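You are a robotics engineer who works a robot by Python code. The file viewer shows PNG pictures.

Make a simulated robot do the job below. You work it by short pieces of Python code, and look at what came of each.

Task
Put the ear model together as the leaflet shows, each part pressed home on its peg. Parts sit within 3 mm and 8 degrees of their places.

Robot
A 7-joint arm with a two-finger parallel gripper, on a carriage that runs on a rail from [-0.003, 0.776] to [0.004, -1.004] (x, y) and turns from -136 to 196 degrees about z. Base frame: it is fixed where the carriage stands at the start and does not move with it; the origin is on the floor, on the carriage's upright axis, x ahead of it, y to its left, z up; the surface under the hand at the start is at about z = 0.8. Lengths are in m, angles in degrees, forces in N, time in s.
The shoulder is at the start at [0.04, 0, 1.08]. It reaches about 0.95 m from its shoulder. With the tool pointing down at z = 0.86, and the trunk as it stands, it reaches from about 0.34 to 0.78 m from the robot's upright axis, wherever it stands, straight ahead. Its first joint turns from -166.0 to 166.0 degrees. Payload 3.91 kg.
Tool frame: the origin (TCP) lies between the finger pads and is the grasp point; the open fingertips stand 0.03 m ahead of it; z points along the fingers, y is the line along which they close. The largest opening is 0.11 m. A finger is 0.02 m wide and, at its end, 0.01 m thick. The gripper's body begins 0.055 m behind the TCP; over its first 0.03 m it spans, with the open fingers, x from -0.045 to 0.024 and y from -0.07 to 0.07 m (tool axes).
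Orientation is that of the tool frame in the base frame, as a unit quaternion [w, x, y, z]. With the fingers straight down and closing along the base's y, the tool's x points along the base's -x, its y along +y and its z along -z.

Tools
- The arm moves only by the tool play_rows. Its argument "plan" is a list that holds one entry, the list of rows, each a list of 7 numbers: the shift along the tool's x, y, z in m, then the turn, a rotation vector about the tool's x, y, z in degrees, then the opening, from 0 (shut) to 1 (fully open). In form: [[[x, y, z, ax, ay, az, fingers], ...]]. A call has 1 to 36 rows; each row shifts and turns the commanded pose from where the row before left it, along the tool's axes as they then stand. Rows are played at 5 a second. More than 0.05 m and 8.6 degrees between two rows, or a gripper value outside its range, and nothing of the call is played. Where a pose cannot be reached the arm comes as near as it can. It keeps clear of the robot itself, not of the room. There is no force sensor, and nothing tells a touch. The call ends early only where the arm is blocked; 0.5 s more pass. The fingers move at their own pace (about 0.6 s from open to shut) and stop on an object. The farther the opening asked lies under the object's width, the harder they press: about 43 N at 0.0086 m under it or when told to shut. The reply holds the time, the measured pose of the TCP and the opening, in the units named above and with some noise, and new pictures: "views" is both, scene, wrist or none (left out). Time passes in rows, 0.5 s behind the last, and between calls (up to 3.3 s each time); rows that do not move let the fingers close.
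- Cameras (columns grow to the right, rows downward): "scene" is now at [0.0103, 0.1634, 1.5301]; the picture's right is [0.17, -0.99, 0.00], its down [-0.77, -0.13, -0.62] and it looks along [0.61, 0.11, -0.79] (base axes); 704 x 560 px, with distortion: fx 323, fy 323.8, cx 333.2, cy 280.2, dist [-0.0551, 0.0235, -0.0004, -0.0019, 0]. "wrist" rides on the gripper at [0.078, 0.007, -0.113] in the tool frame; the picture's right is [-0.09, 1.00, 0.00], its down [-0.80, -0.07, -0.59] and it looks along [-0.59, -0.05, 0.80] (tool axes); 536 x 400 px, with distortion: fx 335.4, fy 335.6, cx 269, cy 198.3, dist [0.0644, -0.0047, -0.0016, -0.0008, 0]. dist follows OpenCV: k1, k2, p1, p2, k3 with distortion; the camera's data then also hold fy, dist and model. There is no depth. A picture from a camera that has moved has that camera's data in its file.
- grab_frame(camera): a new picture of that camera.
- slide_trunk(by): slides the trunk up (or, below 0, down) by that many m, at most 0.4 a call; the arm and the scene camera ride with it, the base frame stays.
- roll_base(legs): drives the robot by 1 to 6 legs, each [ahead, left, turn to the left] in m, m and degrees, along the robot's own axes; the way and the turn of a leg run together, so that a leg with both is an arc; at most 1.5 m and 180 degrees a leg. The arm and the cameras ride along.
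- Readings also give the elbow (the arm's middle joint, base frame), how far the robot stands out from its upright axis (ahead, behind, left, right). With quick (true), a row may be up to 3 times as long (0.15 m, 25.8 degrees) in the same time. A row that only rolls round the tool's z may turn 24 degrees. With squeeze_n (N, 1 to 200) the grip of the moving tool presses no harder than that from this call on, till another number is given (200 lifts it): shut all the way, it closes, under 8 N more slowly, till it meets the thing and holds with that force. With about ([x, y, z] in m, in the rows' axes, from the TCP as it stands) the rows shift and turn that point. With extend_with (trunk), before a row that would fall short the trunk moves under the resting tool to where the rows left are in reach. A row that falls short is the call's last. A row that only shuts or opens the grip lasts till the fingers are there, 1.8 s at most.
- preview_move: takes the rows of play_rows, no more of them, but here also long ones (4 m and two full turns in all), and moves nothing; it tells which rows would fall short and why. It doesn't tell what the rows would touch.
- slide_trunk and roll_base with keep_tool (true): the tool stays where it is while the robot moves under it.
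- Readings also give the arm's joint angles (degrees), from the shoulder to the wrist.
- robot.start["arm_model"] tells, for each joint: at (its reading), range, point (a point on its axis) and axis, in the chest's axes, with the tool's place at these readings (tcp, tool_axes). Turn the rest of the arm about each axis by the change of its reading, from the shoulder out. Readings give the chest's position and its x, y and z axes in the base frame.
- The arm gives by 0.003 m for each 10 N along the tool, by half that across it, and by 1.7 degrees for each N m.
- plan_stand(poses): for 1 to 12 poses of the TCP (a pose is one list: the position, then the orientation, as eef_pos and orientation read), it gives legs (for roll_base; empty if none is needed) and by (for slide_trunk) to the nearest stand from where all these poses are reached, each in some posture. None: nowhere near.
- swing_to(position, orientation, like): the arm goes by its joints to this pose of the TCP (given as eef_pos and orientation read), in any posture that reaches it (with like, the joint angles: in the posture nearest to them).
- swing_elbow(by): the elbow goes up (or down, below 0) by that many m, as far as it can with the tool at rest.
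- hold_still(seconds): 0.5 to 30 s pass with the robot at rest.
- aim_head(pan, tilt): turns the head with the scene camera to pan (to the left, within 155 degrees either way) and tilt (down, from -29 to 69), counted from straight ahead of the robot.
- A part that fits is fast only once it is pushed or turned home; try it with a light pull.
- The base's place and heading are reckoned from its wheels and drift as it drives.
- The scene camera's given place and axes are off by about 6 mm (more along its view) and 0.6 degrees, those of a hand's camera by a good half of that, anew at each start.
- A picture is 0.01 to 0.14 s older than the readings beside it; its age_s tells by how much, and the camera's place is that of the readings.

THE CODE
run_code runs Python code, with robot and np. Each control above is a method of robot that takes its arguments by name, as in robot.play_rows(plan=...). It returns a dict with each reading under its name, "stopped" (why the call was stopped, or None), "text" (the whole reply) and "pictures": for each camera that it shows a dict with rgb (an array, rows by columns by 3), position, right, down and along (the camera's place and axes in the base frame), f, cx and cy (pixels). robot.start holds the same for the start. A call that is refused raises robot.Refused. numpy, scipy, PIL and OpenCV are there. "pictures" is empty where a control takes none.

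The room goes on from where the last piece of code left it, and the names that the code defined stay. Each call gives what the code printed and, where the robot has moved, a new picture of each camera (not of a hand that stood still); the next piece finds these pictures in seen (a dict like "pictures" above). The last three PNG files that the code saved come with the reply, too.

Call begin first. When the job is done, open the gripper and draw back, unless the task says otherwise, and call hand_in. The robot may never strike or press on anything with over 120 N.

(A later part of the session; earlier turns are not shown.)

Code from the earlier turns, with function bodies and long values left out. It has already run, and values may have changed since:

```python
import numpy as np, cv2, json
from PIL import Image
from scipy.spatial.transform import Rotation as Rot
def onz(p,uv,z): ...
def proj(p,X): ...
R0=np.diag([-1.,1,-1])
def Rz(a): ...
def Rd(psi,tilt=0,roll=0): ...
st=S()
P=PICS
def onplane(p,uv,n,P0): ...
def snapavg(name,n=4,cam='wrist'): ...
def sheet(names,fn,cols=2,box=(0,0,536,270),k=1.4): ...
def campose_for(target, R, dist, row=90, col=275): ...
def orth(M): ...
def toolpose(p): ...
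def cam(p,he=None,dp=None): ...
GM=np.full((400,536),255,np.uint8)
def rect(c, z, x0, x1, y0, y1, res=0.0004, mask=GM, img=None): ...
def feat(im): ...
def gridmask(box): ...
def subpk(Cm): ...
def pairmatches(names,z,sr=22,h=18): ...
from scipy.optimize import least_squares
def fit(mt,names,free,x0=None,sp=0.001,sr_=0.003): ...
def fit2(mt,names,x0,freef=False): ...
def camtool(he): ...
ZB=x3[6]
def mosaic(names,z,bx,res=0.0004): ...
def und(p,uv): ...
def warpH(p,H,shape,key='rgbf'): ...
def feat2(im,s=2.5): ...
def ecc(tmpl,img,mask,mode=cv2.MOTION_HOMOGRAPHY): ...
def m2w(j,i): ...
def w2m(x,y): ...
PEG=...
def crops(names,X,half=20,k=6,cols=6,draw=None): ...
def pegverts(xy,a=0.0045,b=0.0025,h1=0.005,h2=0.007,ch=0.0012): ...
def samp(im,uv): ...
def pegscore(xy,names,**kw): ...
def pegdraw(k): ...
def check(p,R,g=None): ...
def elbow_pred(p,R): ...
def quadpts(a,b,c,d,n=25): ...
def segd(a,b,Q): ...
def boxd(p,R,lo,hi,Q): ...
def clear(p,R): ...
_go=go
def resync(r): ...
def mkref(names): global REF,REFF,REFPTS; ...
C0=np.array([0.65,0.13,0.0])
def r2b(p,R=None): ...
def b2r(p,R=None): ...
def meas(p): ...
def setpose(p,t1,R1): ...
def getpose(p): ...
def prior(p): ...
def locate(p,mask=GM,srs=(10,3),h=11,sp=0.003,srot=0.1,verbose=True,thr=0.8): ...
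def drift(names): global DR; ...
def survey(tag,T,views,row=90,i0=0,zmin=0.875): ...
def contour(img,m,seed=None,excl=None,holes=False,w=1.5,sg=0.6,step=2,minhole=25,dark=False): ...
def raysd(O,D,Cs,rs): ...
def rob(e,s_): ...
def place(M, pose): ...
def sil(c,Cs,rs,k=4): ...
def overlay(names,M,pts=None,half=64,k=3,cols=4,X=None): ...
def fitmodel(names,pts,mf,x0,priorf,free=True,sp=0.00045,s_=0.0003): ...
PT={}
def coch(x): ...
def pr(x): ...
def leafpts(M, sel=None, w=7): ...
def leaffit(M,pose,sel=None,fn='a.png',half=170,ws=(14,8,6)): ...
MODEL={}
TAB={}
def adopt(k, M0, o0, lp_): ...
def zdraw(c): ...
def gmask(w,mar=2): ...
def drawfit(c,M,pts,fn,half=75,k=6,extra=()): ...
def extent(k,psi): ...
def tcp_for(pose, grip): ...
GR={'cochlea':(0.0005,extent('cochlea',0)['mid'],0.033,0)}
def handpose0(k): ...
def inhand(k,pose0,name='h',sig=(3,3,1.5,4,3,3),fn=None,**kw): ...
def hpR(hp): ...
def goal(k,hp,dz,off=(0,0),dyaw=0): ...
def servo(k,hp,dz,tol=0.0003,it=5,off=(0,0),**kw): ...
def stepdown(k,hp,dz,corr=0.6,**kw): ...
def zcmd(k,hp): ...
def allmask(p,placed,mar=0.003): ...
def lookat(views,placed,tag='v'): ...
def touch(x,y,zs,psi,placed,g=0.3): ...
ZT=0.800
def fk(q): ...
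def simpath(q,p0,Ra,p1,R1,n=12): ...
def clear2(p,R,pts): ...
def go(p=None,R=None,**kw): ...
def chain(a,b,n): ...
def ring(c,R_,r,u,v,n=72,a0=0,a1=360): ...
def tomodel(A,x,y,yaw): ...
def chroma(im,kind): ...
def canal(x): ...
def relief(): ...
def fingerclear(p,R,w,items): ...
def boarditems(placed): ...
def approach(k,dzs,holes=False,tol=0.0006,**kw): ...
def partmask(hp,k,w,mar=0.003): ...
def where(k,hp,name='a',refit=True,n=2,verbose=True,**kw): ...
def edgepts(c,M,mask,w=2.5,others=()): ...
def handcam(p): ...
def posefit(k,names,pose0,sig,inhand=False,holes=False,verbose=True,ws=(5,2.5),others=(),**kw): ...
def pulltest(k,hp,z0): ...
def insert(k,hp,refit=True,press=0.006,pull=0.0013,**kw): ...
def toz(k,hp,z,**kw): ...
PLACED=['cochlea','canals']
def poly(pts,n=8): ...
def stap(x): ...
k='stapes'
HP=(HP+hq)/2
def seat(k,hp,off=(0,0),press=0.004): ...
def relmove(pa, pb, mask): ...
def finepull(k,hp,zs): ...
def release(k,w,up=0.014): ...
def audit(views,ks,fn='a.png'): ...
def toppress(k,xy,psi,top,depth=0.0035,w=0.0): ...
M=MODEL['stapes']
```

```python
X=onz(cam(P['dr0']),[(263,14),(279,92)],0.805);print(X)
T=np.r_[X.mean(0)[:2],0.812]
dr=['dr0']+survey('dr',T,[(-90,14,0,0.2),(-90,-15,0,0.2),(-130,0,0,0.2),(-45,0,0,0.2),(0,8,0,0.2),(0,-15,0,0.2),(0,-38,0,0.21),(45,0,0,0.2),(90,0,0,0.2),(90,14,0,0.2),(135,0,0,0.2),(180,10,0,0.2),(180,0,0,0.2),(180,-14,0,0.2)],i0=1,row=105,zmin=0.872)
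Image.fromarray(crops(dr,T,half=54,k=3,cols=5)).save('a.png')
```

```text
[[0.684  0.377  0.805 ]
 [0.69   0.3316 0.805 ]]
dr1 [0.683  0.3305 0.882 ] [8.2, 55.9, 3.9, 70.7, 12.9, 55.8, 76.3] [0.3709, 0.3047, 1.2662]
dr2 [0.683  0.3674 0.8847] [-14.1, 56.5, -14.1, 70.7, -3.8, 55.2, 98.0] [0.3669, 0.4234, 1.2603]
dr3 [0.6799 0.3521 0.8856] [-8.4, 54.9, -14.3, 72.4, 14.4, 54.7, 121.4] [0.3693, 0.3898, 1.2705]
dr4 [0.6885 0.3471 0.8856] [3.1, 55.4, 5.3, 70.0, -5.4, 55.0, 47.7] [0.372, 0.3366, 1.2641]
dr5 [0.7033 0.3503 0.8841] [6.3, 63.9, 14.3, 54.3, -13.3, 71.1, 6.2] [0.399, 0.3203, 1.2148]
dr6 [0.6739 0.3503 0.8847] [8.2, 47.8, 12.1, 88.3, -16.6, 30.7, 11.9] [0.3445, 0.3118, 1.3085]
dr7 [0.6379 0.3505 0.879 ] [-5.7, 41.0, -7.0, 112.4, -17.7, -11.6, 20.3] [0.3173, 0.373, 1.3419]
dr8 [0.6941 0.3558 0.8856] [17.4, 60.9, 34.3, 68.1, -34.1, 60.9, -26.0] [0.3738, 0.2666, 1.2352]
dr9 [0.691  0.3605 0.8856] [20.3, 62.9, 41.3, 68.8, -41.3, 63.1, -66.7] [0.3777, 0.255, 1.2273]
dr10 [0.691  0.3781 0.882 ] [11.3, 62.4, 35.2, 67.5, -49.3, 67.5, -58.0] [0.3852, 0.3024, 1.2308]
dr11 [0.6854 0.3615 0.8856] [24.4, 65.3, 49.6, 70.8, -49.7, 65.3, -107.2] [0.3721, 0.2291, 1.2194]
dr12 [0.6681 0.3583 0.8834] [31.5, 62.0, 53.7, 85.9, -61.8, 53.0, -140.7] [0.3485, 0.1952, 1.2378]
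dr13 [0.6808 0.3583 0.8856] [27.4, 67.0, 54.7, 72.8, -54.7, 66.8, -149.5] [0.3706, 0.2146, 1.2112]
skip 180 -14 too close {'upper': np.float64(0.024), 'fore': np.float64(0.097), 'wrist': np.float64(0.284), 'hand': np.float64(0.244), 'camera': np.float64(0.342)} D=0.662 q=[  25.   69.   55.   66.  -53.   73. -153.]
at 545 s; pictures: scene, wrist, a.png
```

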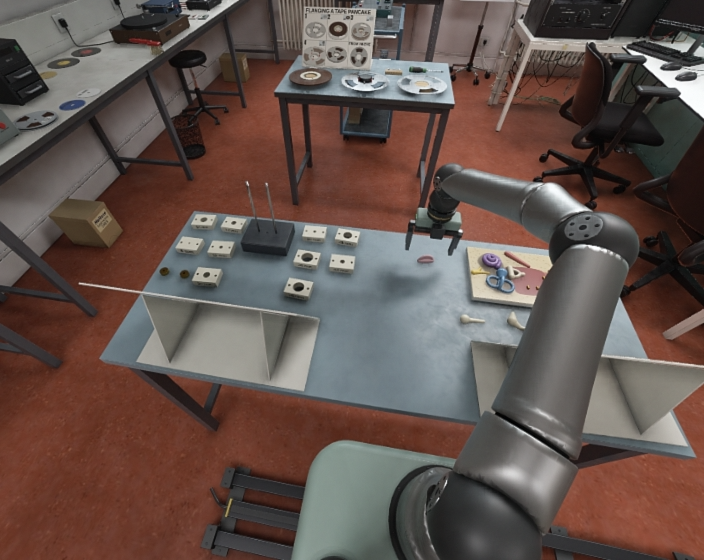

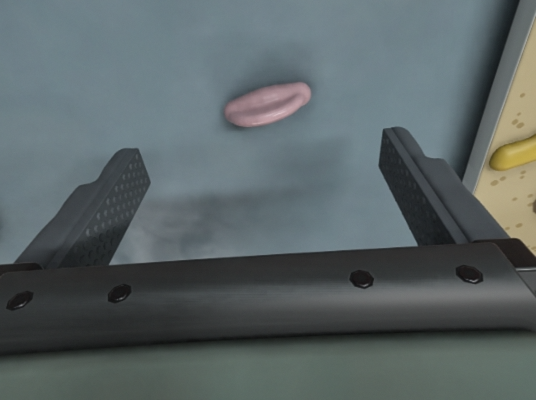

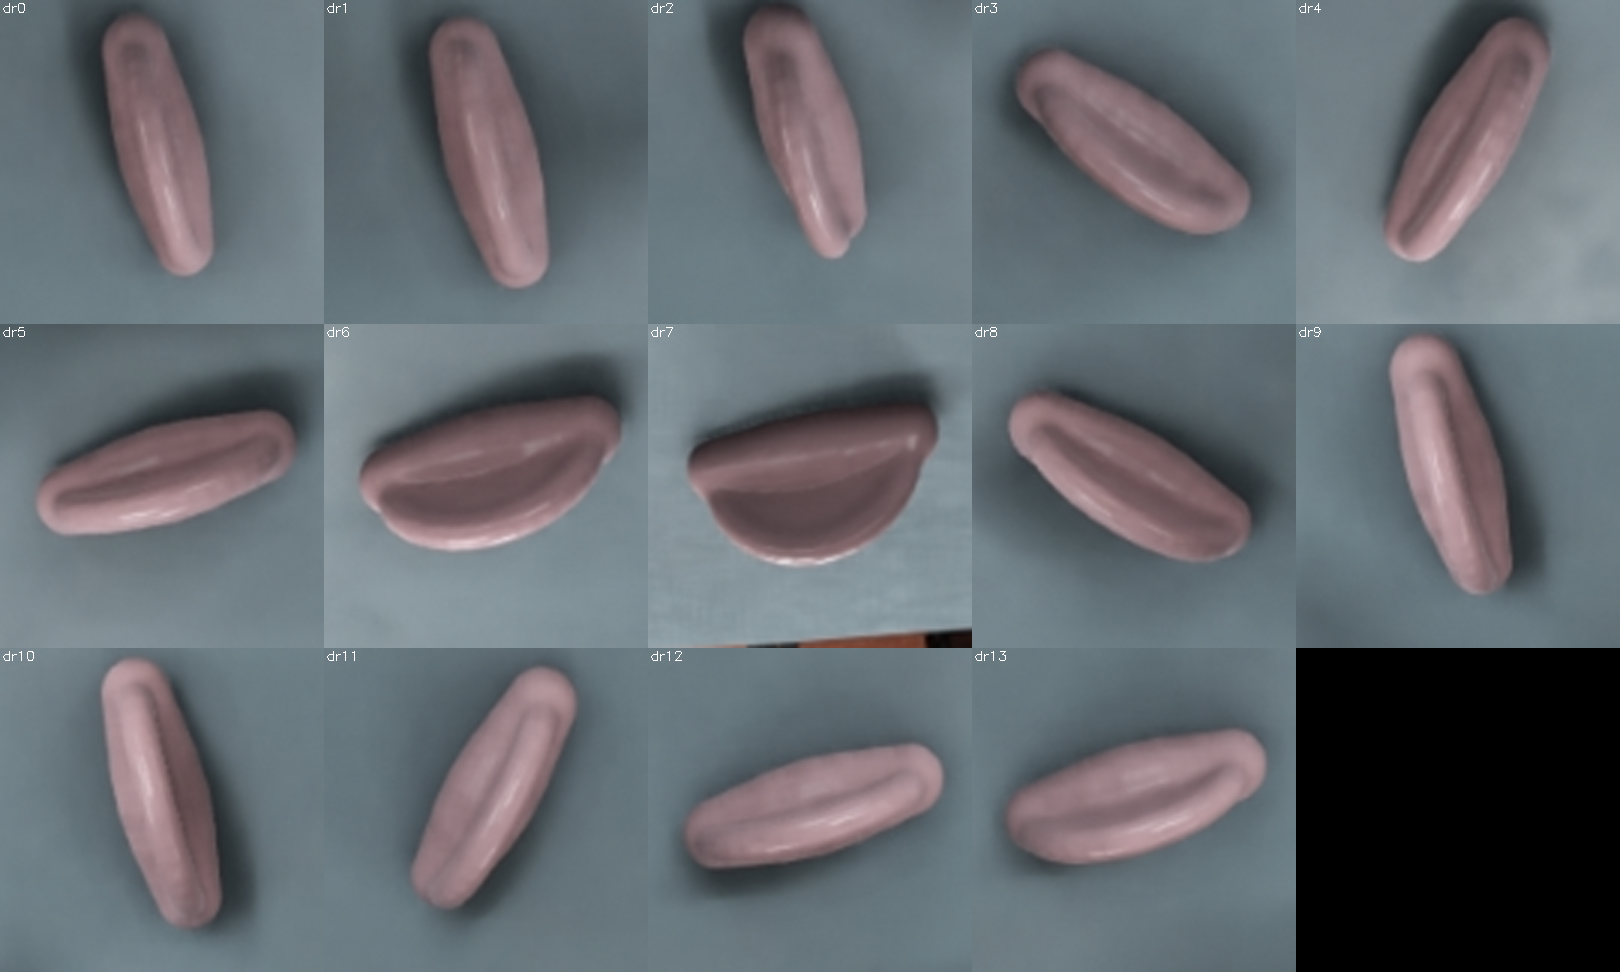

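```python
for n in dr: PT[n]=contour(P[n]['rgbf'],chroma(P[n]['rgbf'],'pink'),proj(cam(P[n]),T)[0],GM,w=1.0)
def drum(x):
    ex,ey,ez=np.eye(3);up=Rot.from_euler('x',x[17],degrees=True).as_matrix()@ez
    A=[poly([[-x[3],0,x[4],x[5]],[x[6],x[7],x[8],x[9]],[x[3],0,x[10],x[11]]],16),ring(x[12:15],x[15],x[16],ex,up*x[18],48,0,180)]
    for R_ in (13,9,5): A.append(ring(x[12:15],R_,2.0,ex,up,int(R_*1.6),0,180))
    return tomodel(np.vstack(A),*x[:3])
x0=np.array([687,354,98, 20,4,5.5, 0,0,5,8, 4,5.5, 0,0,5,18,3.3,0,1.])
sg=np.array([10,10,15, 3,3,1, 3,1,3,1, 3,1, 2,2,4,3,1,10,0.2])
xd,dps=fitmodel(dr,PT,drum,x0,lambda x:(x-x0)/sg);print(xd)
Md=drum(xd)
for n,d in zip(dr,dps): P[n]['dp'][:3]+=d
Image.fromarray(overlay(dr,Md,PT,half=54,k=3,cols=5)).save('a.png')
o0=np.array([xd[0]*1e-3,xd[1]*1e-3,ZT]);M0=(Md[0]-o0,Md[1])
lpA=leaffit(M0,[*PEG['drum'],-11-xd[2]],fn='b.png',half=130);lpB=leaffit(M0,[*PEG['drum'],169-xd[2]],fn='c.png',half=130);print(PEG['drum'])
```

```text
rms mm 0.21 med 0.13 dp sd 0.303842176657341
[687.079  354.2678 100.5949  18.6727   4.2282   6.2626   0.3558  -0.1115   5.204    9.031    4.2385   6.4323   0.2601   0.2258   7.1249  17.8765
   3.9555   1.6326   0.8349]
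leaf pose [ 656.7707   26.8172 -112.0175    0.6927] n 117 med 0.12981307730422662
leaf pose [657.1127  26.6691  68.0377   0.7133] n 120 med 0.18101622347835472
[0.6572 0.0266]
at 545 s; pictures: a.png, b.png, c.png
```

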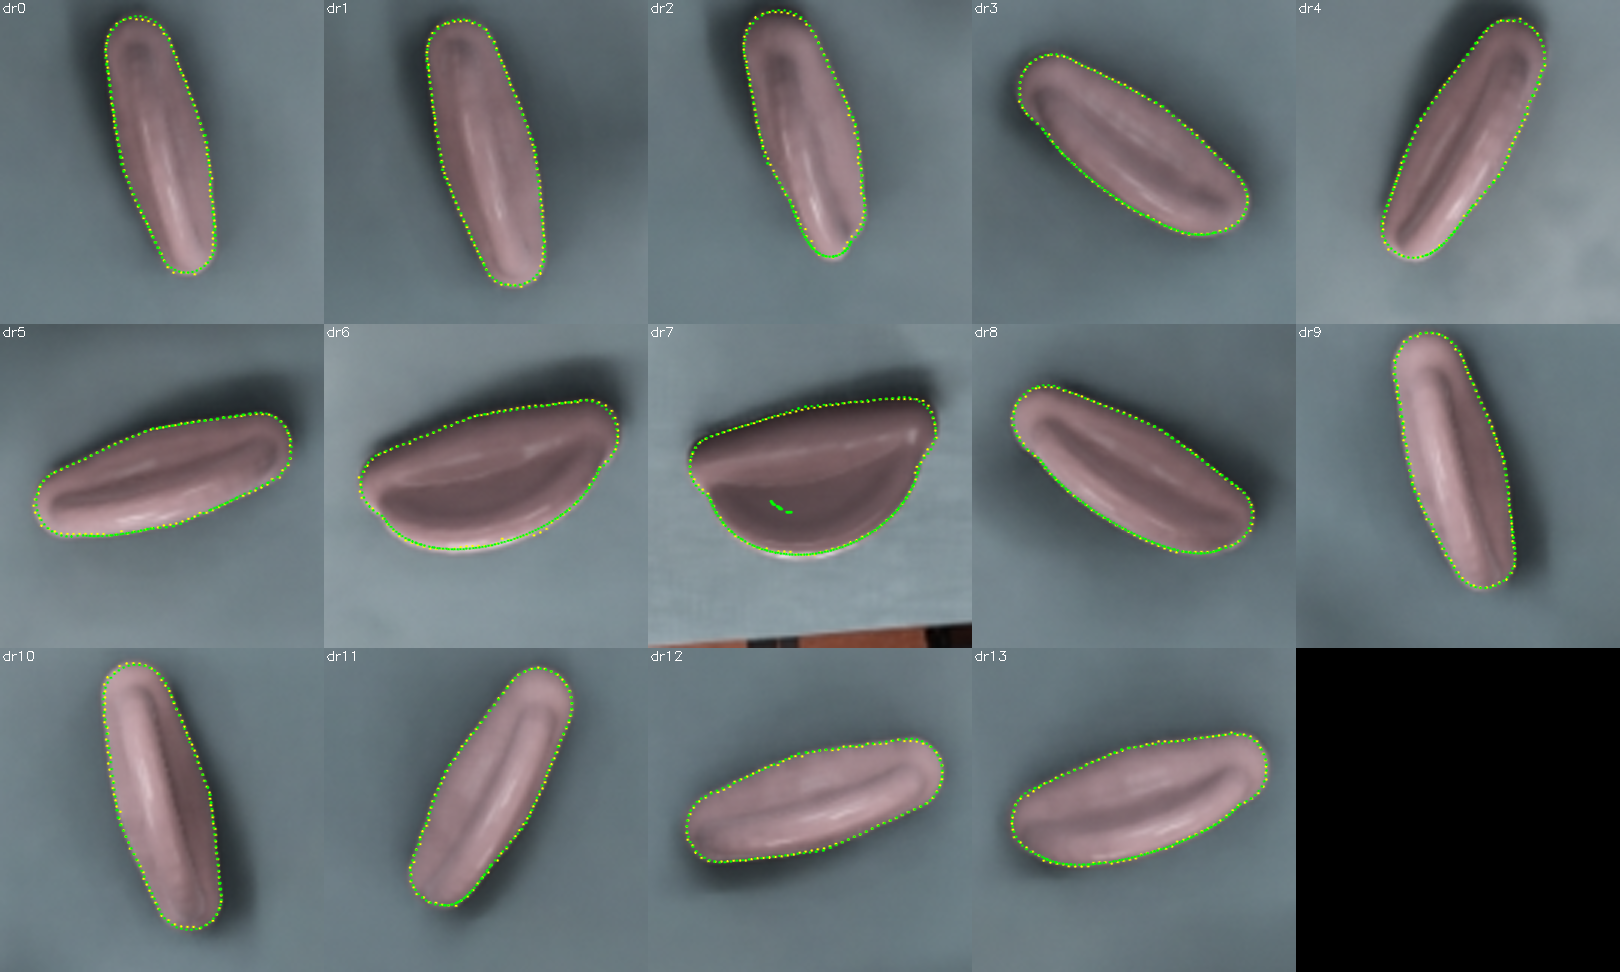

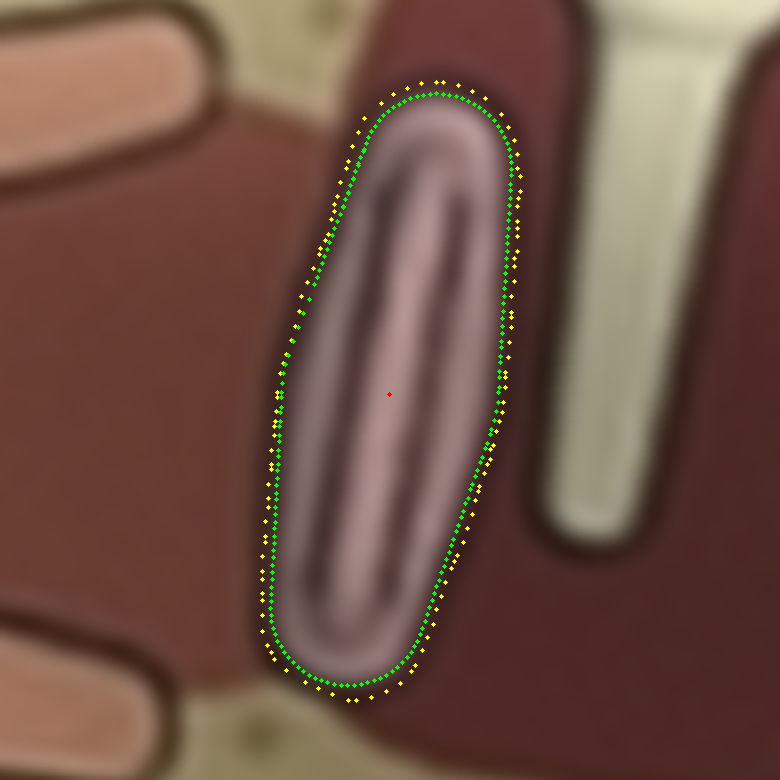

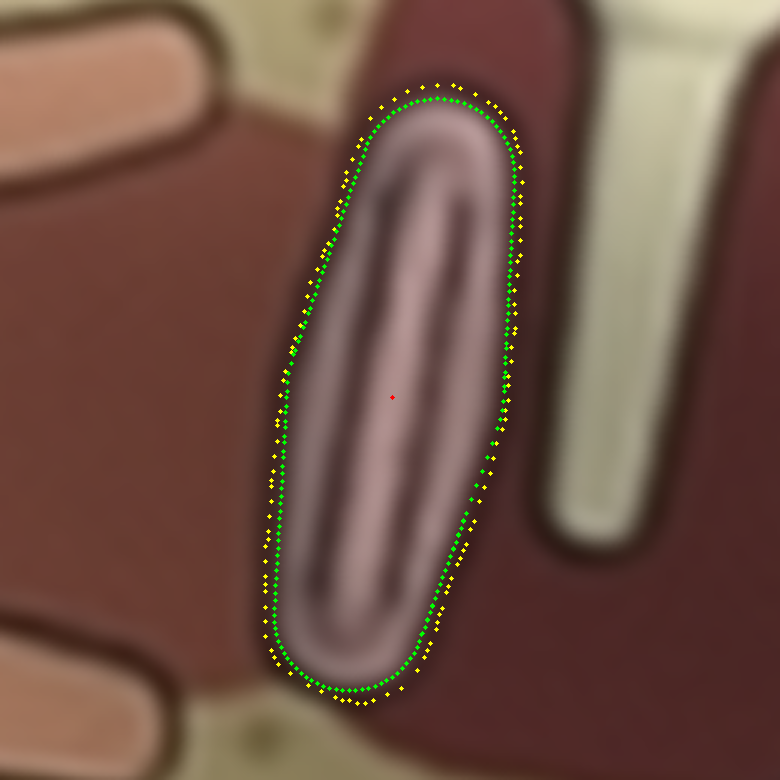

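```python
k='drum';adopt(k,M0,o0,lpA);a=lpA[2]+xd[2];print(a)
Cs,rs=MODEL[k];mid=Cs[15];print(mid,rs[15])
GR[k]=np.r_[mid[:2],0.0322,a]
print({n:float(v) for n,v in fingerclear(*tcp_for(np.r_[PEG[k],ZB,0],GR[k]),0.028,boarditems(PLACED)).items() if v<15})
p,R=b2r(*tcp_for(TAB[k],GR[k]));print(p)
go([0.67,0.36,0.89],Rd(130),g=0.032/0.11)
r=robot.swing_elbow(by=0.05);st.last=r;print(r['elbow'],r['eef_pos'])
r=go(p+[0,0,0.04],R,hold=3);print(r['elbow'])
def approach(k,dzs,tol=0.0006,**kw):
    want=handpose0(k)
    for dz in dzs:
        for it in range(5):
            snapavg('h',2);t,Rt=r2b(*meas(P['h']));Rh=Rt@R0
            g0=np.r_[Rh.T@(TAB[k][:3]-t),((TAB[k][3]-np.degrees(np.arctan2(Rh[1,0],Rh[0,0])))+180)%360-180,0,0]
            hp=posefit(k,['h'],g0,(2,2,0.5,2,0.3,0.3),inhand=True,verbose=False,**kw)
            d=hp[:3]-want[:3]+[0,0,dz];dy=(hp[3]-want[3]+180)%360-180
            print(' dz',dz,'err mm',np.round(d*1e3,2),'yaw %.2f'%dy,'tip z %.4f'%(t[2]-0.03))
            if np.linalg.norm(d[:2])<tol*(1+0.4*it) and abs(d[2])<0.0006 and abs(dy)<0.8: break
            if it<4: go(st.p+(st.R@R0@d)*(0.7 if np.linalg.norm(d)<0.004 else 1),Rz(dy if abs(dy)>0.5 else 0)@st.R,step=0.008,hold=2,quiet=True)
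    return hp
h0=approach(k,[0.024,0.0])
i0=drawfit(st.fitcams[0],place(MODEL[k],h0),PT['h'],None,half=85,k=4)
go(g=0.021/0.11,hold=2)
go(g=0.0,hold=4,squeeze_n=30)
h1,i1=inhand(k,h0,sig=(1,2,0.4,3,1,1))
go(st.p+[0,0,0.012],step=0.004,hold=1)
go(st.p+[-0.02,0,0.06],step=0.02,hold=3)
h2,i2=inhand(k,h1,sig=(1,1,0.4,3,2,2))
Image.fromarray(np.hstack([i0,i1,i2])).save('a.png')
```

```text
drum on table [  0.6871   0.3548   0.8    112.0175]
-11.422537848715777
[-0.0001  0.0001  0.0052] 0.009031008334451468
{'relief': 5.6, 'peg drum': 10.6}
[0.687  0.3553 0.8324]
t 546.6 pos [0.6702 0.36   0.888 ] err mm [ 0.2  0.  -2. ] rot err [ 0.15  0.06 -0.16] w 0.0471 j [25.6, 62.2, 48.2, 75.7, -47.6, 62.9, -101.5] stopped None
[0.3605, 0.3165, 1.2765] [0.6704, 0.3597, 0.8877]
t 549.8 pos [0.6878 0.3563 0.8715] err mm [ 0.8  1.  -0.9] rot err [-0.09  0.07 -0.06] w 0.033 j [4.1, 56.6, 8.3, 70.3, -8.7, 53.8, -95.1] stopped None
[0.3757, 0.3321, 1.2583]
 dz 0.024 err mm [ -0.63   0.27 -13.79] yaw 0.18 tip z 0.8402
 dz 0.024 err mm [0.56 0.05 0.48] yaw 0.03 tip z 0.8258
 dz 0.0 err mm [  0.55   0.05 -23.52] yaw 0.06 tip z 0.8258
 dz 0.0 err mm [-1.32  0.09 -1.41] yaw -0.04 tip z 0.8039
 dz 0.0 err mm [ 0.62 -0.52 -0.5 ] yaw -0.04 tip z 0.8029
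t 553.7 pos [0.6862 0.3542 0.8334] err mm [-0.7 -0.1 -0.7] rot err [-0.09  0.07 -0.06] w 0.021 j [4.1, 60.0, 8.1, 70.1, -9.2, 50.5, -95.0] stopped None
t 555.1 pos [0.6863 0.3541 0.8333] err mm [-0.6 -0.2 -0.8] rot err [-0.09  0.07 -0.06] w 0.0161 j [4.1, 60.0, 8.1, 70.1, -9.2, 50.5, -95.0] stopped None
drum pose mm/deg [  0.9    0.03 -32.54  12.04  -0.31  -0.38] change [ 0.15  0.59  0.15  0.66 -0.29 -0.36] n 62 med 0.20 sd [0.33 0.2  0.38 0.59 0.89 0.9 ]
t 556.2 pos [0.6867 0.3551 0.8458] err mm [-0.2  0.8 -0.3] rot err [ 0.07  0.09 -0.06] w 0.0161 j [4.2, 58.8, 8.3, 70.4, -9.1, 51.5, -95.0] stopped None
t 557.7 pos [0.6672 0.356  0.9034] err mm [ 0.3  1.7 -2.7] rot err [ 0.07  0.09 -0.06] w 0.0161 j [4.9, 50.8, 9.1, 76.3, -8.8, 53.7, -94.8] stopped None
drum pose mm/deg [  0.5    0.1  -32.52  12.5   -0.8   -0.86] change [-0.4   0.07  0.03  0.46 -0.49 -0.48] n 61 med 0.12 sd [0.36 0.21 0.38 0.56 1.31 1.44]
at 558 s; pictures: scene, wrist
```

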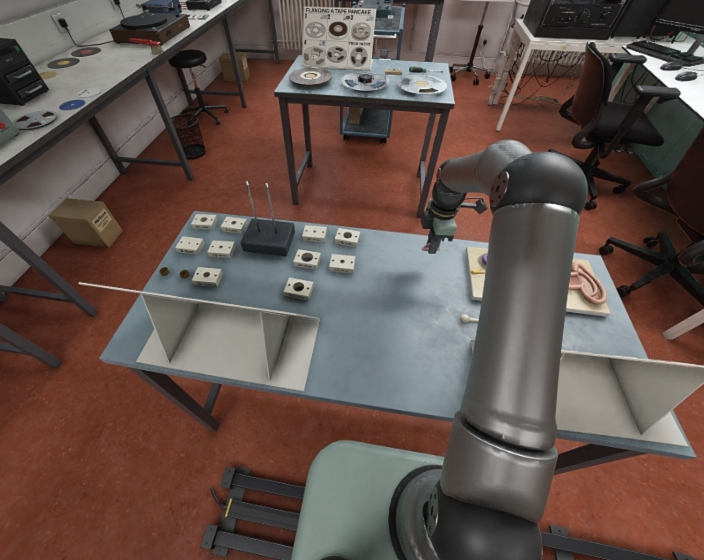

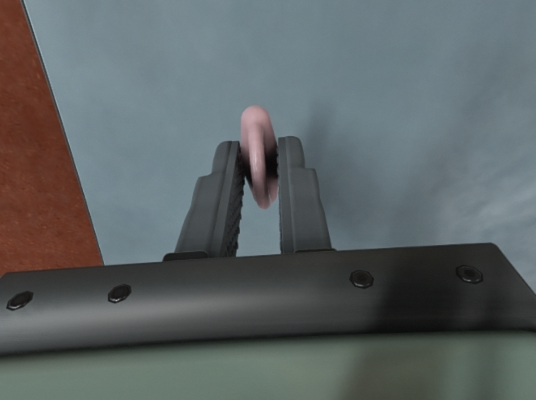

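```python
Image.fromarray(np.hstack([i0[:,140:540],i1[:,140:540],i2[:,140:540]])).save('a.png')
HP=(h1+h2)/2;HP[4:]=0;HP[0]=(h0[0]+h1[0]+h2[0])/3;print(HP)
pg,Rg=goal(k,HP,0.011)
go([0.60,0.26,0.92],Rg)
r=robot.roll_base(legs=[[0,-0.24,0]],keep_tool=True);print(r['text']);st.last=r
r=robot.hold_still(seconds=0.5);resync(r);st.p=st.p+[0,0,0.0005]
r=robot.swing_elbow(by=0.05);st.last=r;print(r['elbow'],r['eef_pos'])
D=[]
for i,(x,y,psi) in enumerate([(0.62,0.10,-12),(0.63,0.06,-30),(0.64,0.04,10),(0.655,0.03,-12)]):
    go([x,y,0.92],Rd(psi),hold=4);p=snapavg('d%d'%i,2)
    o=locate(p,mask=partmask(HP,k,p['w'])&allmask(p,PLACED,0.006),srs=(25,6,3),sp=0.01,srot=0.5)
    if o is not None: D.append(meas(p)+o)
yaw=np.mean([np.degrees(Rot.from_matrix(d[3]@d[1].T).as_rotvec()[2]) for d in D])
ts=np.array([d[2]-(Rz(yaw)@(d[0]-C0)+C0) for d in D]);DR=np.r_[ts.mean(0),yaw];print('DR',DR*[1e3,1e3,1e3,1],'sd',ts.std(0)*1e3)
```

```text
[ 0.0007  0.0001 -0.0325 12.2743  0.      0.    ]
t 561.1 pos [0.5992 0.2595 0.9198] err mm [-0.8 -0.5 -0.2] rot err [-0.1   0.13 -0.36] w 0.0161 j [-3.3, 42.6, -18.0, 91.5, 16.1, 48.5, -8.6] stopped None
t: 566.4
eef_pos: [0.6019, 0.2575, 0.9186]
orientation: [-0.001, 0.111, 0.994, -0.001]
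gripper_width: 0.0161
joint angles: [-27.0, 44.1, -17.7, 88.8, 16.1, 49.8, 15.6]
elbow: [0.3057, 0.2327, 1.3295]
trunk travel left (down, up): [-0.526, 0.064]
robot x, y, heading: [-0.0006, 0.1127, -0.7]
stands out: [0.649, 0.209, 0.873, 1.331]
chest position: [-0.0003, 0.115, 1.0807]
chest axes: [[0.9999, -0.0109, 0.0], [0.0109, 0.9999, 0.0001], [0.0, -0.0001, 1.0]]
head pan, tilt: [9.8, 51.8]
[0.3123, 0.1908, 1.3336] [0.602, 0.2572, 0.9187]
t 569.6 pos [0.6211 0.0981 0.9188] err mm [ 1.1 -1.9 -1.2] rot err [-0.1   0.13 -0.29] w 0.0161 j [-0.6, 42.8, -2.2, 88.5, 1.9, 48.8, 9.3] stopped None
loc n 52 inl 51 med px 0.08 vs prior mm [-0.59  0.89  0.69] deg [ 0.02 -0.02  0.03] sd [0.14 0.11 0.07]
t 571.1 pos [0.6311 0.0599 0.9195] err mm [ 1.1 -0.1 -0.5] rot err [ 0.06  0.22 -0.02] w 0.0161 j [0.4, 44.7, -6.4, 85.3, 5.9, 50.5, 20.7] stopped None
loc n 36 inl 36 med px 0.09 vs prior mm [ 0.45  1.42 -0.44] deg [-0.05  0.03  0.05] sd [0.24 0.17 0.13]
t 573.0 pos [0.6403 0.039  0.9202] err mm [ 0.3 -1.   0.2] rot err [ 0.01 -0.11 -0.13] w 0.0161 j [8.4, 45.9, 3.0, 82.6, -2.7, 51.4, -15.2] stopped None
loc n 21 inl 20 med px 0.09 vs prior mm [ 0.36  1.27 -0.87] deg [-0.01 -0.03  0.02] sd [0.22 0.19 0.29]
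t 574.5 pos [0.6552 0.0306 0.9198] err mm [ 0.2  0.6 -0.2] rot err [ 0.    0.   -0.05] w 0.0161 j [5.8, 48.1, -2.2, 78.2, 2.0, 53.6, 2.9] stopped None
loc n 15 inl 15 med px 0.07 vs prior mm [ 0.04  1.91 -0.03] deg [-0.07  0.06  0.06] sd [0.67 0.51 0.25]
DR [ 0.025   0.6991 -0.3249  0.0219] sd [0.3931 0.3555 0.577 ]
at 575 s; pictures: scene, wrist, a.png
```

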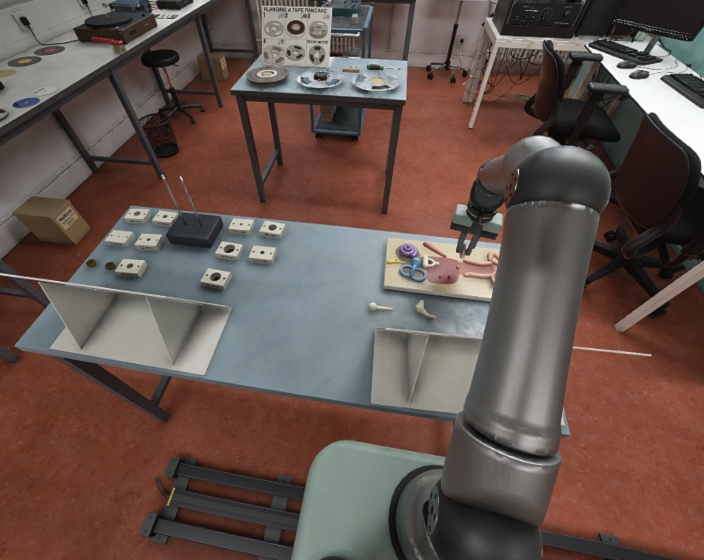

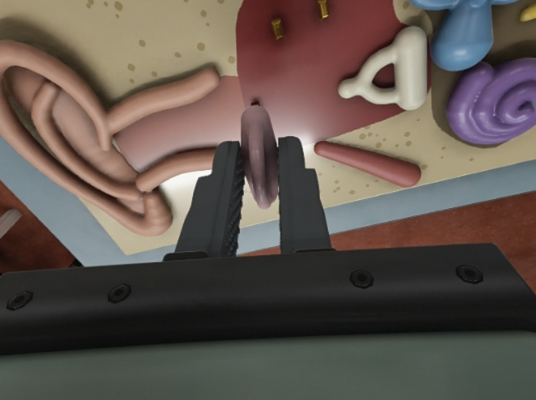

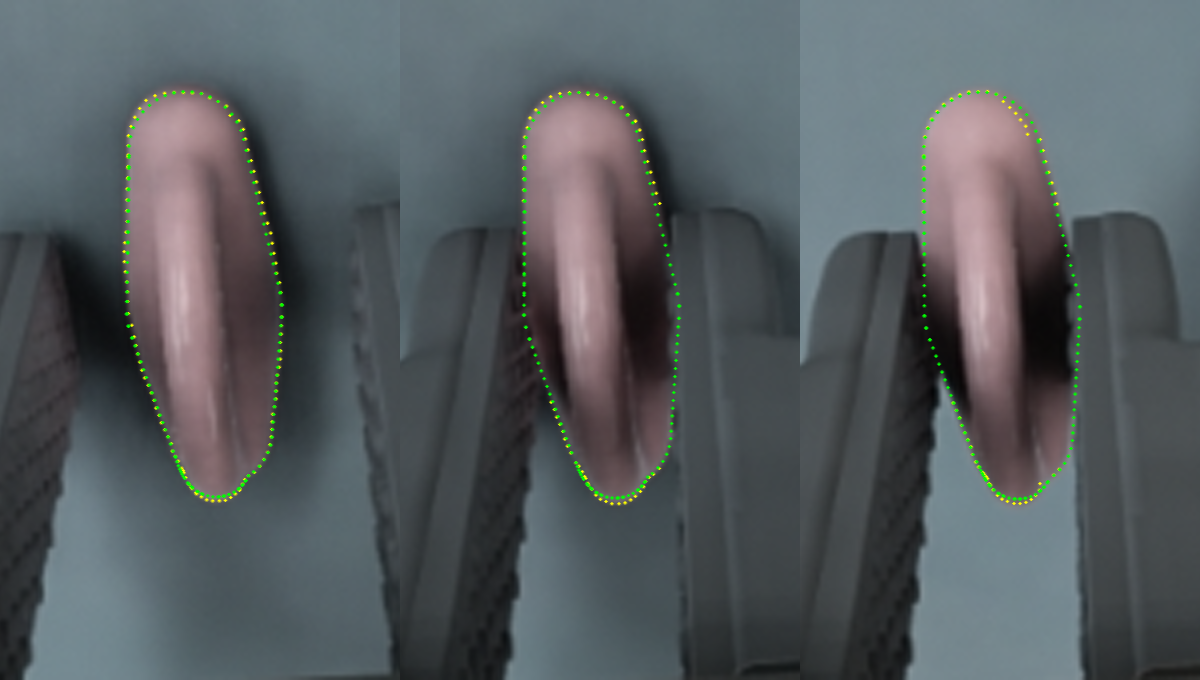

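```python
pg,Rg=b2r(*goal(k,HP,0.011));es=[]
for i,(dx,dy,dz,ps) in enumerate([(0.0,0.035,0.03,-50),(0.025,0.01,0.022,-30),(0.035,0,0.02,0),(0.0,0.03,0.02,0)]):
    go(pg+[dx,dy,dz],Rz(ps)@Rg,step=0.02,hold=3,quiet=True);p=snapavg('e%d'%i,3)
    if locate(p,mask=partmask(HP,k,p['w'])&allmask(p,PLACED)) is not None: es.append('e%d'%i)
es=['d0','d1','d2']+es
Image.fromarray(crops(es,np.r_[PEG[k],ZB+0.003],draw=pegdraw(k),half=22,k=8,cols=4)).save('a.png')
```

```text
loc n 42 inl 40 med px 0.10 vs prior mm [ 0.36 -1.26  0.4 ] deg [-0.03  0.02 -0.02] sd [0.11 0.08 0.06]
loc n 26 inl 25 med px 0.09 vs prior mm [-0.36 -1.4   0.91] deg [-0.01  0.06 -0.04] sd [0.11 0.1  0.07]
loc n 12 inl 12 med px 0.05 vs prior mm [-0.02  0.22  0.61] deg [ 0.02 -0.   -0.01] sd [0.21 0.13 0.37]
loc n 19 inl 19 med px 0.10 vs prior mm [0.06 0.11 0.78] deg [-0.08  0.08 -0.01] sd [0.11 0.11 0.09]
at 581 s; pictures: scene, wrist, a.png
```

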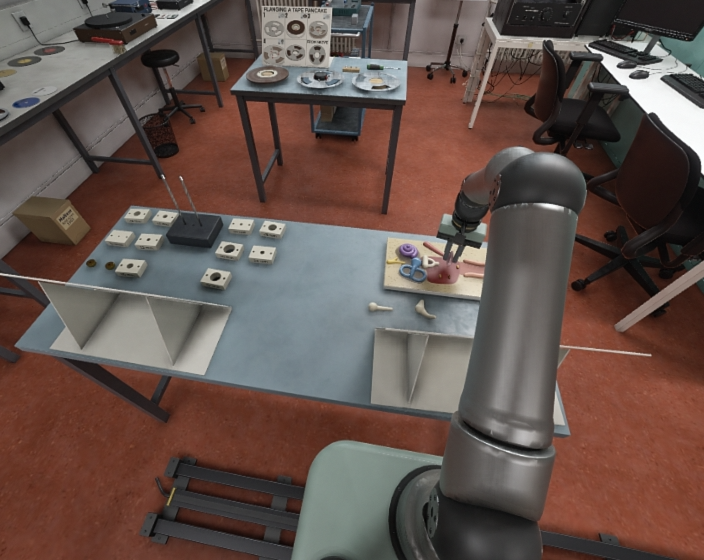

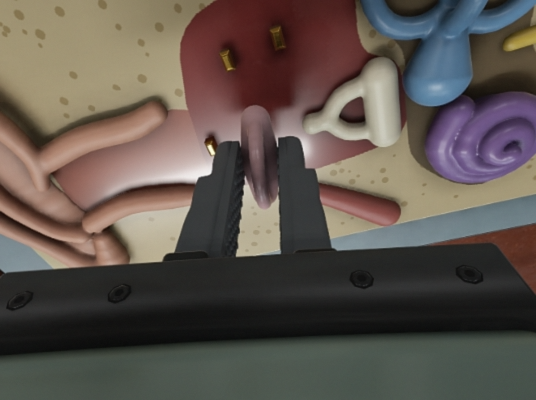

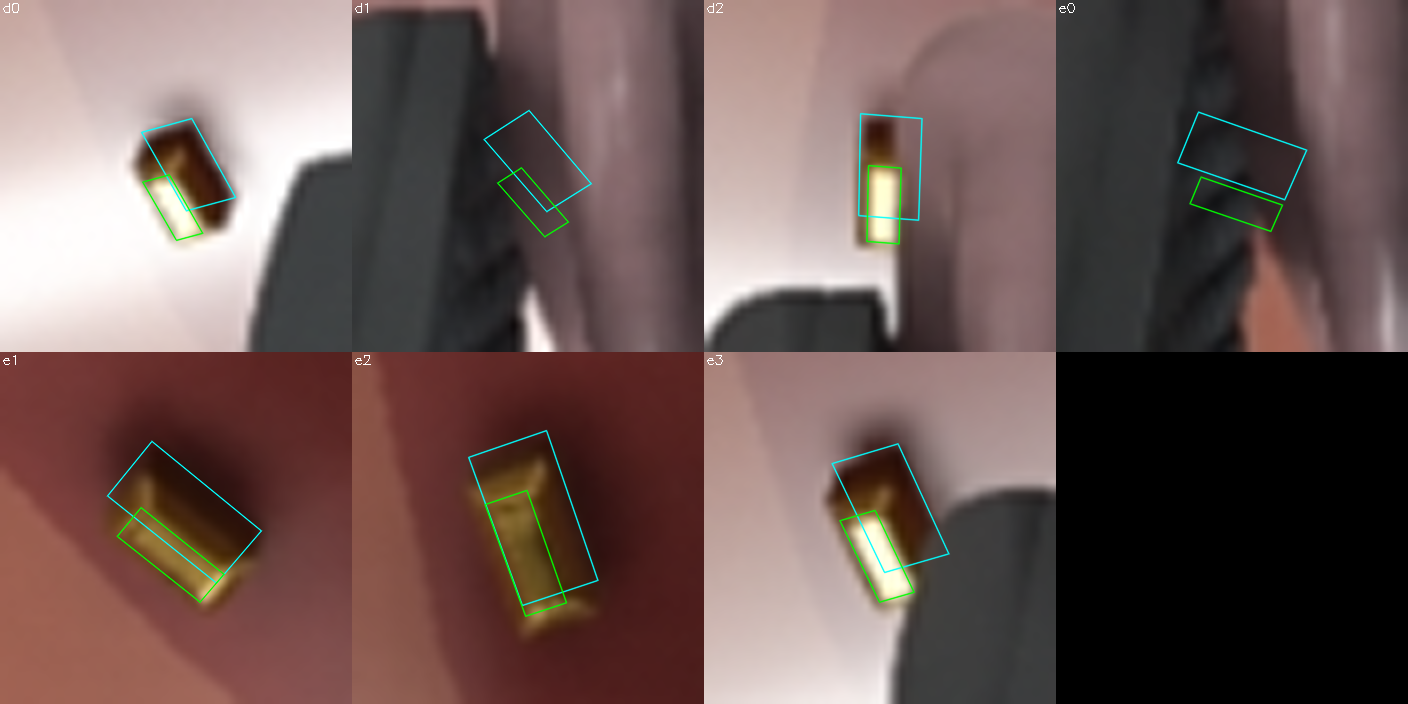

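```python
OFF=np.array([0.0003,0.0001])
go(pg+[0,0,0.015],Rg,step=0.015,hold=2)
go(pg,Rg,step=0.005,hold=3)
e,a,hq=where(k,HP)
drawfit(st.fitcams[0],place(MODEL[k],hq),PT['a'],'a.png',half=70,k=5)
e=seat(k,HP,OFF)
```

```text
t 581.8 pos [0.6553 0.027  0.8779] err mm [-1.1  1.  -1. ] rot err [ 0.1  -0.13  0.12] w 0.0161 j [6.2, 52.0, -2.1, 78.0, 2.3, 50.1, 2.7] stopped None
t 583.1 pos [0.6559 0.0258 0.8629] err mm [-0.5 -0.2 -1. ] rot err [ 0.1  -0.13  0.01] w 0.0161 j [6.3, 53.3, -2.1, 77.9, 2.3, 48.8, 2.7] stopped None
drum pose mm/deg [  0.13   0.22 -32.35  12.58  -0.16  -0.37] change [-0.59  0.16  0.18  0.31 -0.16 -0.37] n 62 med 0.15 sd [0.35 0.2  0.45 0.53 0.85 0.93]
loc n 15 inl 15 med px 0.09 vs prior mm [0.28 0.61 1.1 ] deg [-0.03  0.03 -0.03] sd [0.08 0.09 0.11]
  PART off mm [-0.67  0.51 11.58] tilt/yaw [-0.21 -0.36  0.21] | tool-cmd mm [-0.16  0.22  0.41]
loc n 16 inl 16 med px 0.08 vs prior mm [0.3  0.61 1.08] deg [-0.03  0.03 -0.04] sd [0.07 0.09 0.11]
  PART off mm [-0.11  0.23 11.39] tilt/yaw [ 0.03 -0.04 -0.1 ] | tool-cmd mm [-0.14  0.22  0.39]
  PART off mm [-0.13  0.22 11.41] tilt/yaw [ 0.03 -0.03 -0.1 ] | tool-cmd mm [-0.15  0.21  0.41]
  PART off mm [-0.07  0.25  9.09] tilt/yaw [ 0.04 -0.08 -0.08] | tool-cmd mm [-0.33  0.29  0.09]
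  PART off mm [-0.08  0.28  7.48] tilt/yaw [ 0.03 -0.03 -0.11] | tool-cmd mm [-0.5   0.41  0.48]
  PART off mm [0.21 0.25 4.94] tilt/yaw [ 0.06 -0.09 -0.1 ] | tool-cmd mm [-0.43  0.45 -0.06]
  PART off mm [0.23 0.21 2.57] tilt/yaw [ 0.05 -0.03 -0.11] | tool-cmd mm [-0.42  0.49 -0.43]
  PART off mm [0.27 0.18 0.63] tilt/yaw [ 0.05 -0.04 -0.1 ] | tool-cmd mm [-0.42  0.51 -0.37]
cmd z   0.3  PART off mm [0.29 0.19 0.61] tilt/yaw [ 0.05 -0.05 -0.1 ] | tool-cmd mm [-0.41  0.52  0.31]
cmd z  -0.5  PART off mm [0.48 0.01 0.4 ] tilt/yaw [ 0.16 -0.08 -0.14] | tool-cmd mm [-0.24  0.29  0.9 ]
cmd z  -2.0  PART off mm [0.47 0.01 0.41] tilt/yaw [ 0.14 -0.08 -0.15] | tool-cmd mm [-0.25  0.29  2.41]
cmd z  -4.0  PART off mm [0.47 0.   0.4 ] tilt/yaw [ 0.12 -0.13 -0.15] | tool-cmd mm [-0.27  0.3   4.4 ]
cmd z  -2.0  PART off mm [ 0.48 -0.    0.39] tilt/yaw [ 0.12 -0.12 -0.15] | tool-cmd mm [-0.26  0.29  2.39]
cmd z  -1.0  PART off mm [ 0.47 -0.01  0.38] tilt/yaw [ 0.16 -0.19 -0.17] | tool-cmd mm [-0.31  0.26  1.37]
at 593 s; pictures: scene, wrist, a.png
```

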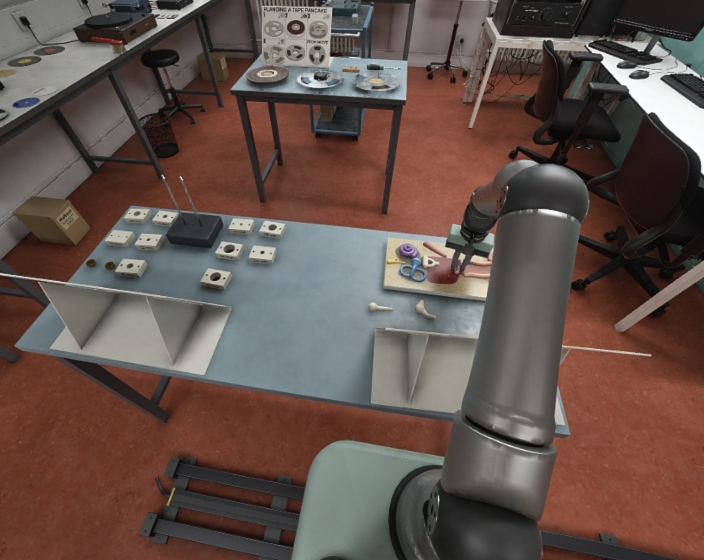

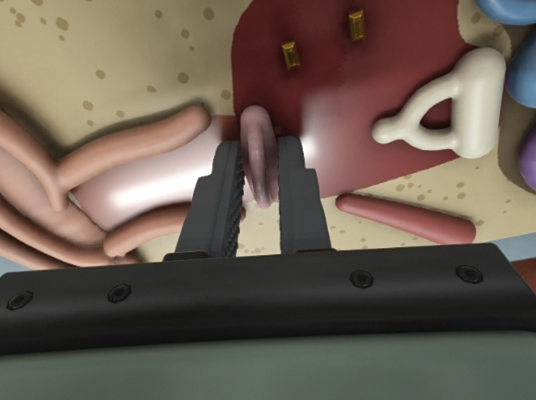

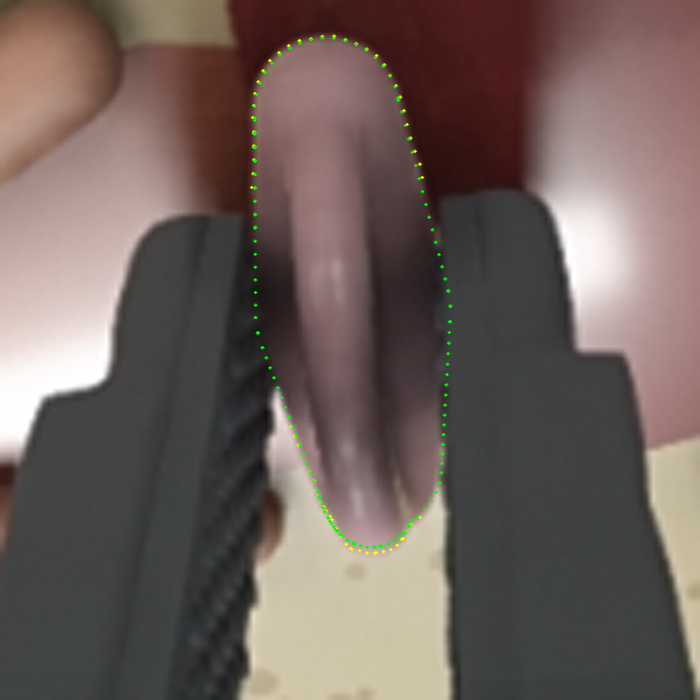

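```python
ok=finepull(k,HP,(0.0,0.0005,0.0009,0.0013,0.0005,-0.003,0.0))
```

```text
cmd z   0.0  PART off mm [ 0.48 -0.    0.36] tilt/yaw [ 0.14 -0.22 -0.2 ] | tool-cmd mm [-0.31  0.28  0.35]
      fine shift mm [-0.004  0.005  0.009]
cmd z   0.5  PART off mm [ 0.48 -0.    0.38] tilt/yaw [ 0.21 -0.21 -0.2 ] | tool-cmd mm [-0.31  0.24 -0.12]
      fine shift mm [-0.011  0.009  0.01 ]
cmd z   0.9  PART off mm [0.46 0.01 0.43] tilt/yaw [ 0.17  0.02 -0.21] | tool-cmd mm [-0.2   0.28 -0.47]
      fine shift mm [-0.01  -0.002  0.019]
cmd z   1.3  PART off mm [ 0.46 -0.01  0.43] tilt/yaw [ 0.17  0.05 -0.21] | tool-cmd mm [-0.19  0.26 -0.87]
      fine shift mm [-0.025 -0.005  0.023]
cmd z   0.5  PART off mm [0.51 0.01 0.44] tilt/yaw [ 0.07  0.03 -0.1 ] | tool-cmd mm [-0.14  0.33 -0.06]
      fine shift mm [0.028 0.    0.036]
cmd z  -3.0  PART off mm [ 0.59 -0.02  0.23] tilt/yaw [ 0.09 -0.03 -0.11] | tool-cmd mm [-0.09  0.29  3.23]
      fine shift mm [ 0.11  -0.024 -0.182]
cmd z   0.0  PART off mm [ 0.58 -0.    0.29] tilt/yaw [ 0.07  0.04 -0.11] | tool-cmd mm [-0.07  0.32  0.29]
      fine shift mm [ 0.118 -0.015 -0.111]
at 600 s; pictures: scene, wrist
```

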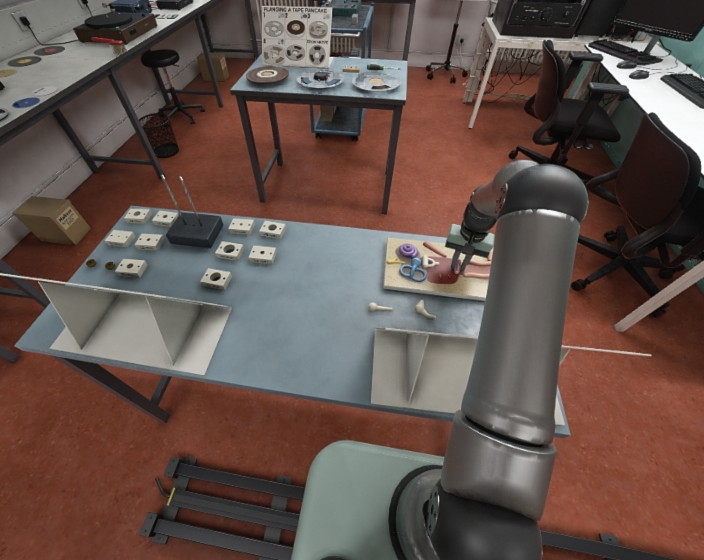

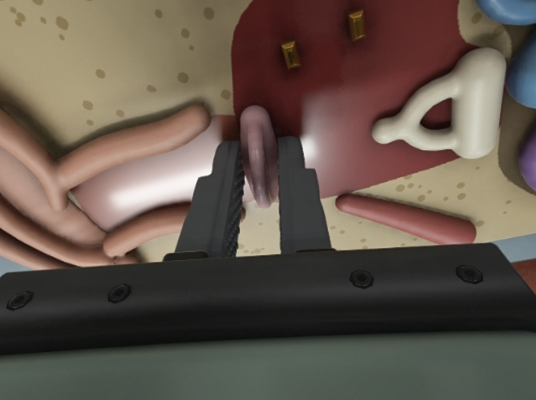

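```python
OFF=np.array([0.00047,0.0])
go(st.p+[0,0,0.008],step=0.002,hold=1,quiet=True)
go(st.p+[0,0,0.010],step=0.005,hold=4,quiet=True)
e,a,hq=where(k,HP)
go(st.p-[0,0,0.007],step=0.004,hold=3,quiet=True)
e=seat(k,HP,OFF)
ok=finepull(k,HP,(-0.0002,0.0003,0.0007,0.0,-0.003,-0.0003))
```

```text
drum pose mm/deg [  0.07   0.19 -32.41  12.93  -0.18  -0.29] change [-0.65  0.13  0.12  0.65 -0.18 -0.29] n 60 med 0.15 sd [0.34 0.21 0.46 0.58 0.85 0.94]
loc n 17 inl 17 med px 0.09 vs prior mm [0.   0.27 0.34] deg [-0.02  0.02 -0.04] sd [0.08 0.09 0.11]
  PART off mm [ 0.    0.46 17.59] tilt/yaw [-0.2  -0.19  0.52] | tool-cmd mm [-0.03  0.53 -0.53]
loc n 16 inl 16 med px 0.06 vs prior mm [-0.1  -0.27  0.63] deg [-0.02  0.03  0.  ] sd [0.07 0.09 0.11]
  PART off mm [ 0.09  0.14 11.09] tilt/yaw [-0.    0.03 -0.12] | tool-cmd mm [-0.56  0.5   0.09]
  PART off mm [ 0.09  0.13 11.08] tilt/yaw [ 0.    0.03 -0.13] | tool-cmd mm [-0.57  0.49  0.08]
  PART off mm [ 0.22 -0.61  8.63] tilt/yaw [ 0.01  0.01 -0.11] | tool-cmd mm [-0.64 -0.2  -0.37]
  PART off mm [1.11 0.4  7.63] tilt/yaw [ 0.04  0.02 -0.11] | tool-cmd mm [0.14 0.5  0.63]
  PART off mm [0.55 0.41 5.94] tilt/yaw [ 0.01  0.05 -0.13] | tool-cmd mm [-0.09  0.73  0.94]
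  PART off mm [0.58 0.21 3.82] tilt/yaw [ 0.01 -0.01 -0.12] | tool-cmd mm [-0.05  0.73  0.82]
  PART off mm [0.23 0.18 0.91] tilt/yaw [ 0.07  0.03 -0.12] | tool-cmd mm [-0.32  0.77 -0.09]
cmd z   0.3  PART off mm [ 0.47 -0.    0.42] tilt/yaw [ 0.18 -0.   -0.14] | tool-cmd mm [-0.11  0.53  0.12]
cmd z  -0.5  PART off mm [0.46 0.01 0.41] tilt/yaw [ 0.16 -0.04 -0.16] | tool-cmd mm [-0.14  0.55  0.91]
cmd z  -2.0  PART off mm [ 0.46 -0.01  0.42] tilt/yaw [ 0.13 -0.08 -0.15] | tool-cmd mm [-0.15  0.55  2.42]
cmd z  -4.0  PART off mm [ 0.47 -0.01  0.4 ] tilt/yaw [ 0.13 -0.1  -0.16] | tool-cmd mm [-0.16  0.55  4.4 ]
cmd z  -2.0  PART off mm [0.48 0.   0.38] tilt/yaw [ 0.11 -0.07 -0.17] | tool-cmd mm [-0.13  0.57  2.38]
cmd z  -1.0  PART off mm [0.48 0.01 0.41] tilt/yaw [ 0.1  -0.04 -0.18] | tool-cmd mm [-0.11  0.58  1.41]
cmd z  -0.2  PART off mm [ 0.46 -0.01  0.42] tilt/yaw [ 0.1  -0.03 -0.18] | tool-cmd mm [-0.12  0.57  0.62]
      fine shift mm [ 0.001 -0.009 -0.001]
cmd z   0.3  PART off mm [0.46 0.   0.44] tilt/yaw [ 0.09 -0.   -0.19] | tool-cmd mm [-0.11  0.59  0.14]
      fine shift mm [ 0.001 -0.007  0.002]
cmd z   0.7  PART off mm [ 0.46 -0.01  0.42] tilt/yaw [ 0.1  -0.01 -0.19] | tool-cmd mm [-0.11  0.57 -0.28]
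      fine shift mm [-0.004 -0.012  0.001]
cmd z   0.0  PART off mm [ 0.47 -0.    0.43] tilt/yaw [ 0.08  0.   -0.2 ] | tool-cmd mm [-0.1   0.58  0.43]
      fine shift mm [-0.002 -0.005  0.004]
cmd z  -3.0  PART off mm [ 0.46 -0.    0.43] tilt/yaw [ 0.09 -0.03 -0.21] | tool-cmd mm [-0.13  0.58  3.43]
      fine shift mm [-0.005 -0.007  0.001]
cmd z  -0.3  PART off mm [ 0.46 -0.02  0.4 ] tilt/yaw [ 0.16 -0.02 -0.23] | tool-cmd mm [-0.12  0.53  0.7 ]
      fine shift mm [-0.006 -0.007 -0.004]
at 619 s; pictures: scene, wrist
```

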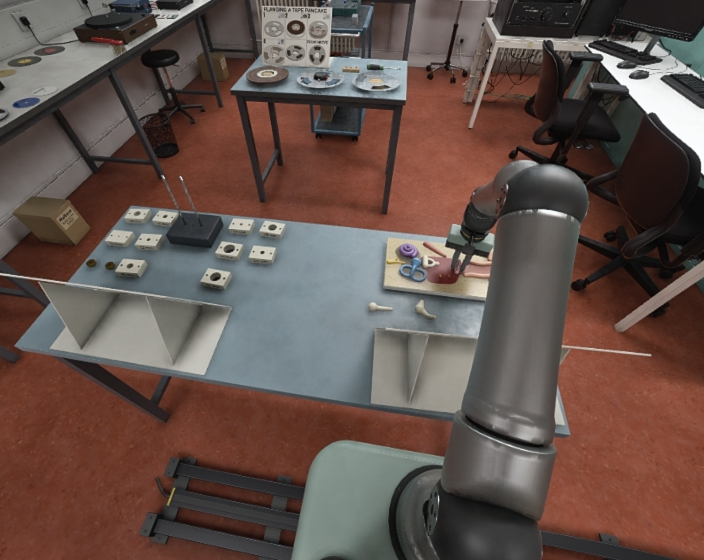

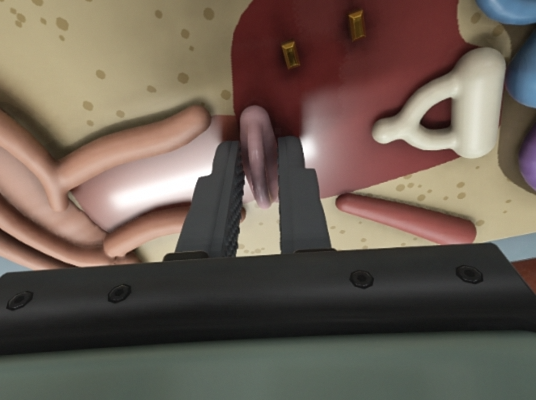

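```python
release(k,0.027,up=0.028)
go([0.56,0.12,0.93],Rd(90),g=1.0)
r=go([0.535,0.13,0.90],Rd(180),hold=3);print(r['elbow'])
prior(snapavg('in0',3))
```

```text
PART off mm [ 0.5   0.03 -0.55] tilt/yaw [ 0.18  0.03 -0.22] | tool-cmd mm [-0.06  0.56 -0.25]
  PART off mm [ 0.13 -0.19 27.72] tilt/yaw [ 0.12 -0.08 -0.23] | tool-cmd mm [-0.48  0.38  0.02]
t 626.6 pos [0.5593 0.1205 0.9289] err mm [-0.7  0.5 -1.1] rot err [-0.16 -0.32  0.16] w 0.1097 j [15.6, 36.5, 22.4, 102.6, -19.2, 44.4, -74.1] stopped None
t 629.7 pos [0.5349 0.131  0.899 ] err mm [-0.1  1.  -1. ] rot err [-0.11 -0.34  0.11] w 0.1097 j [29.1, 42.8, 41.6, 108.4, -40.5, 44.3, -145.5] stopped None
[0.2929, -0.0019, 1.338]
at 630 s; pictures: scene, wrist
```

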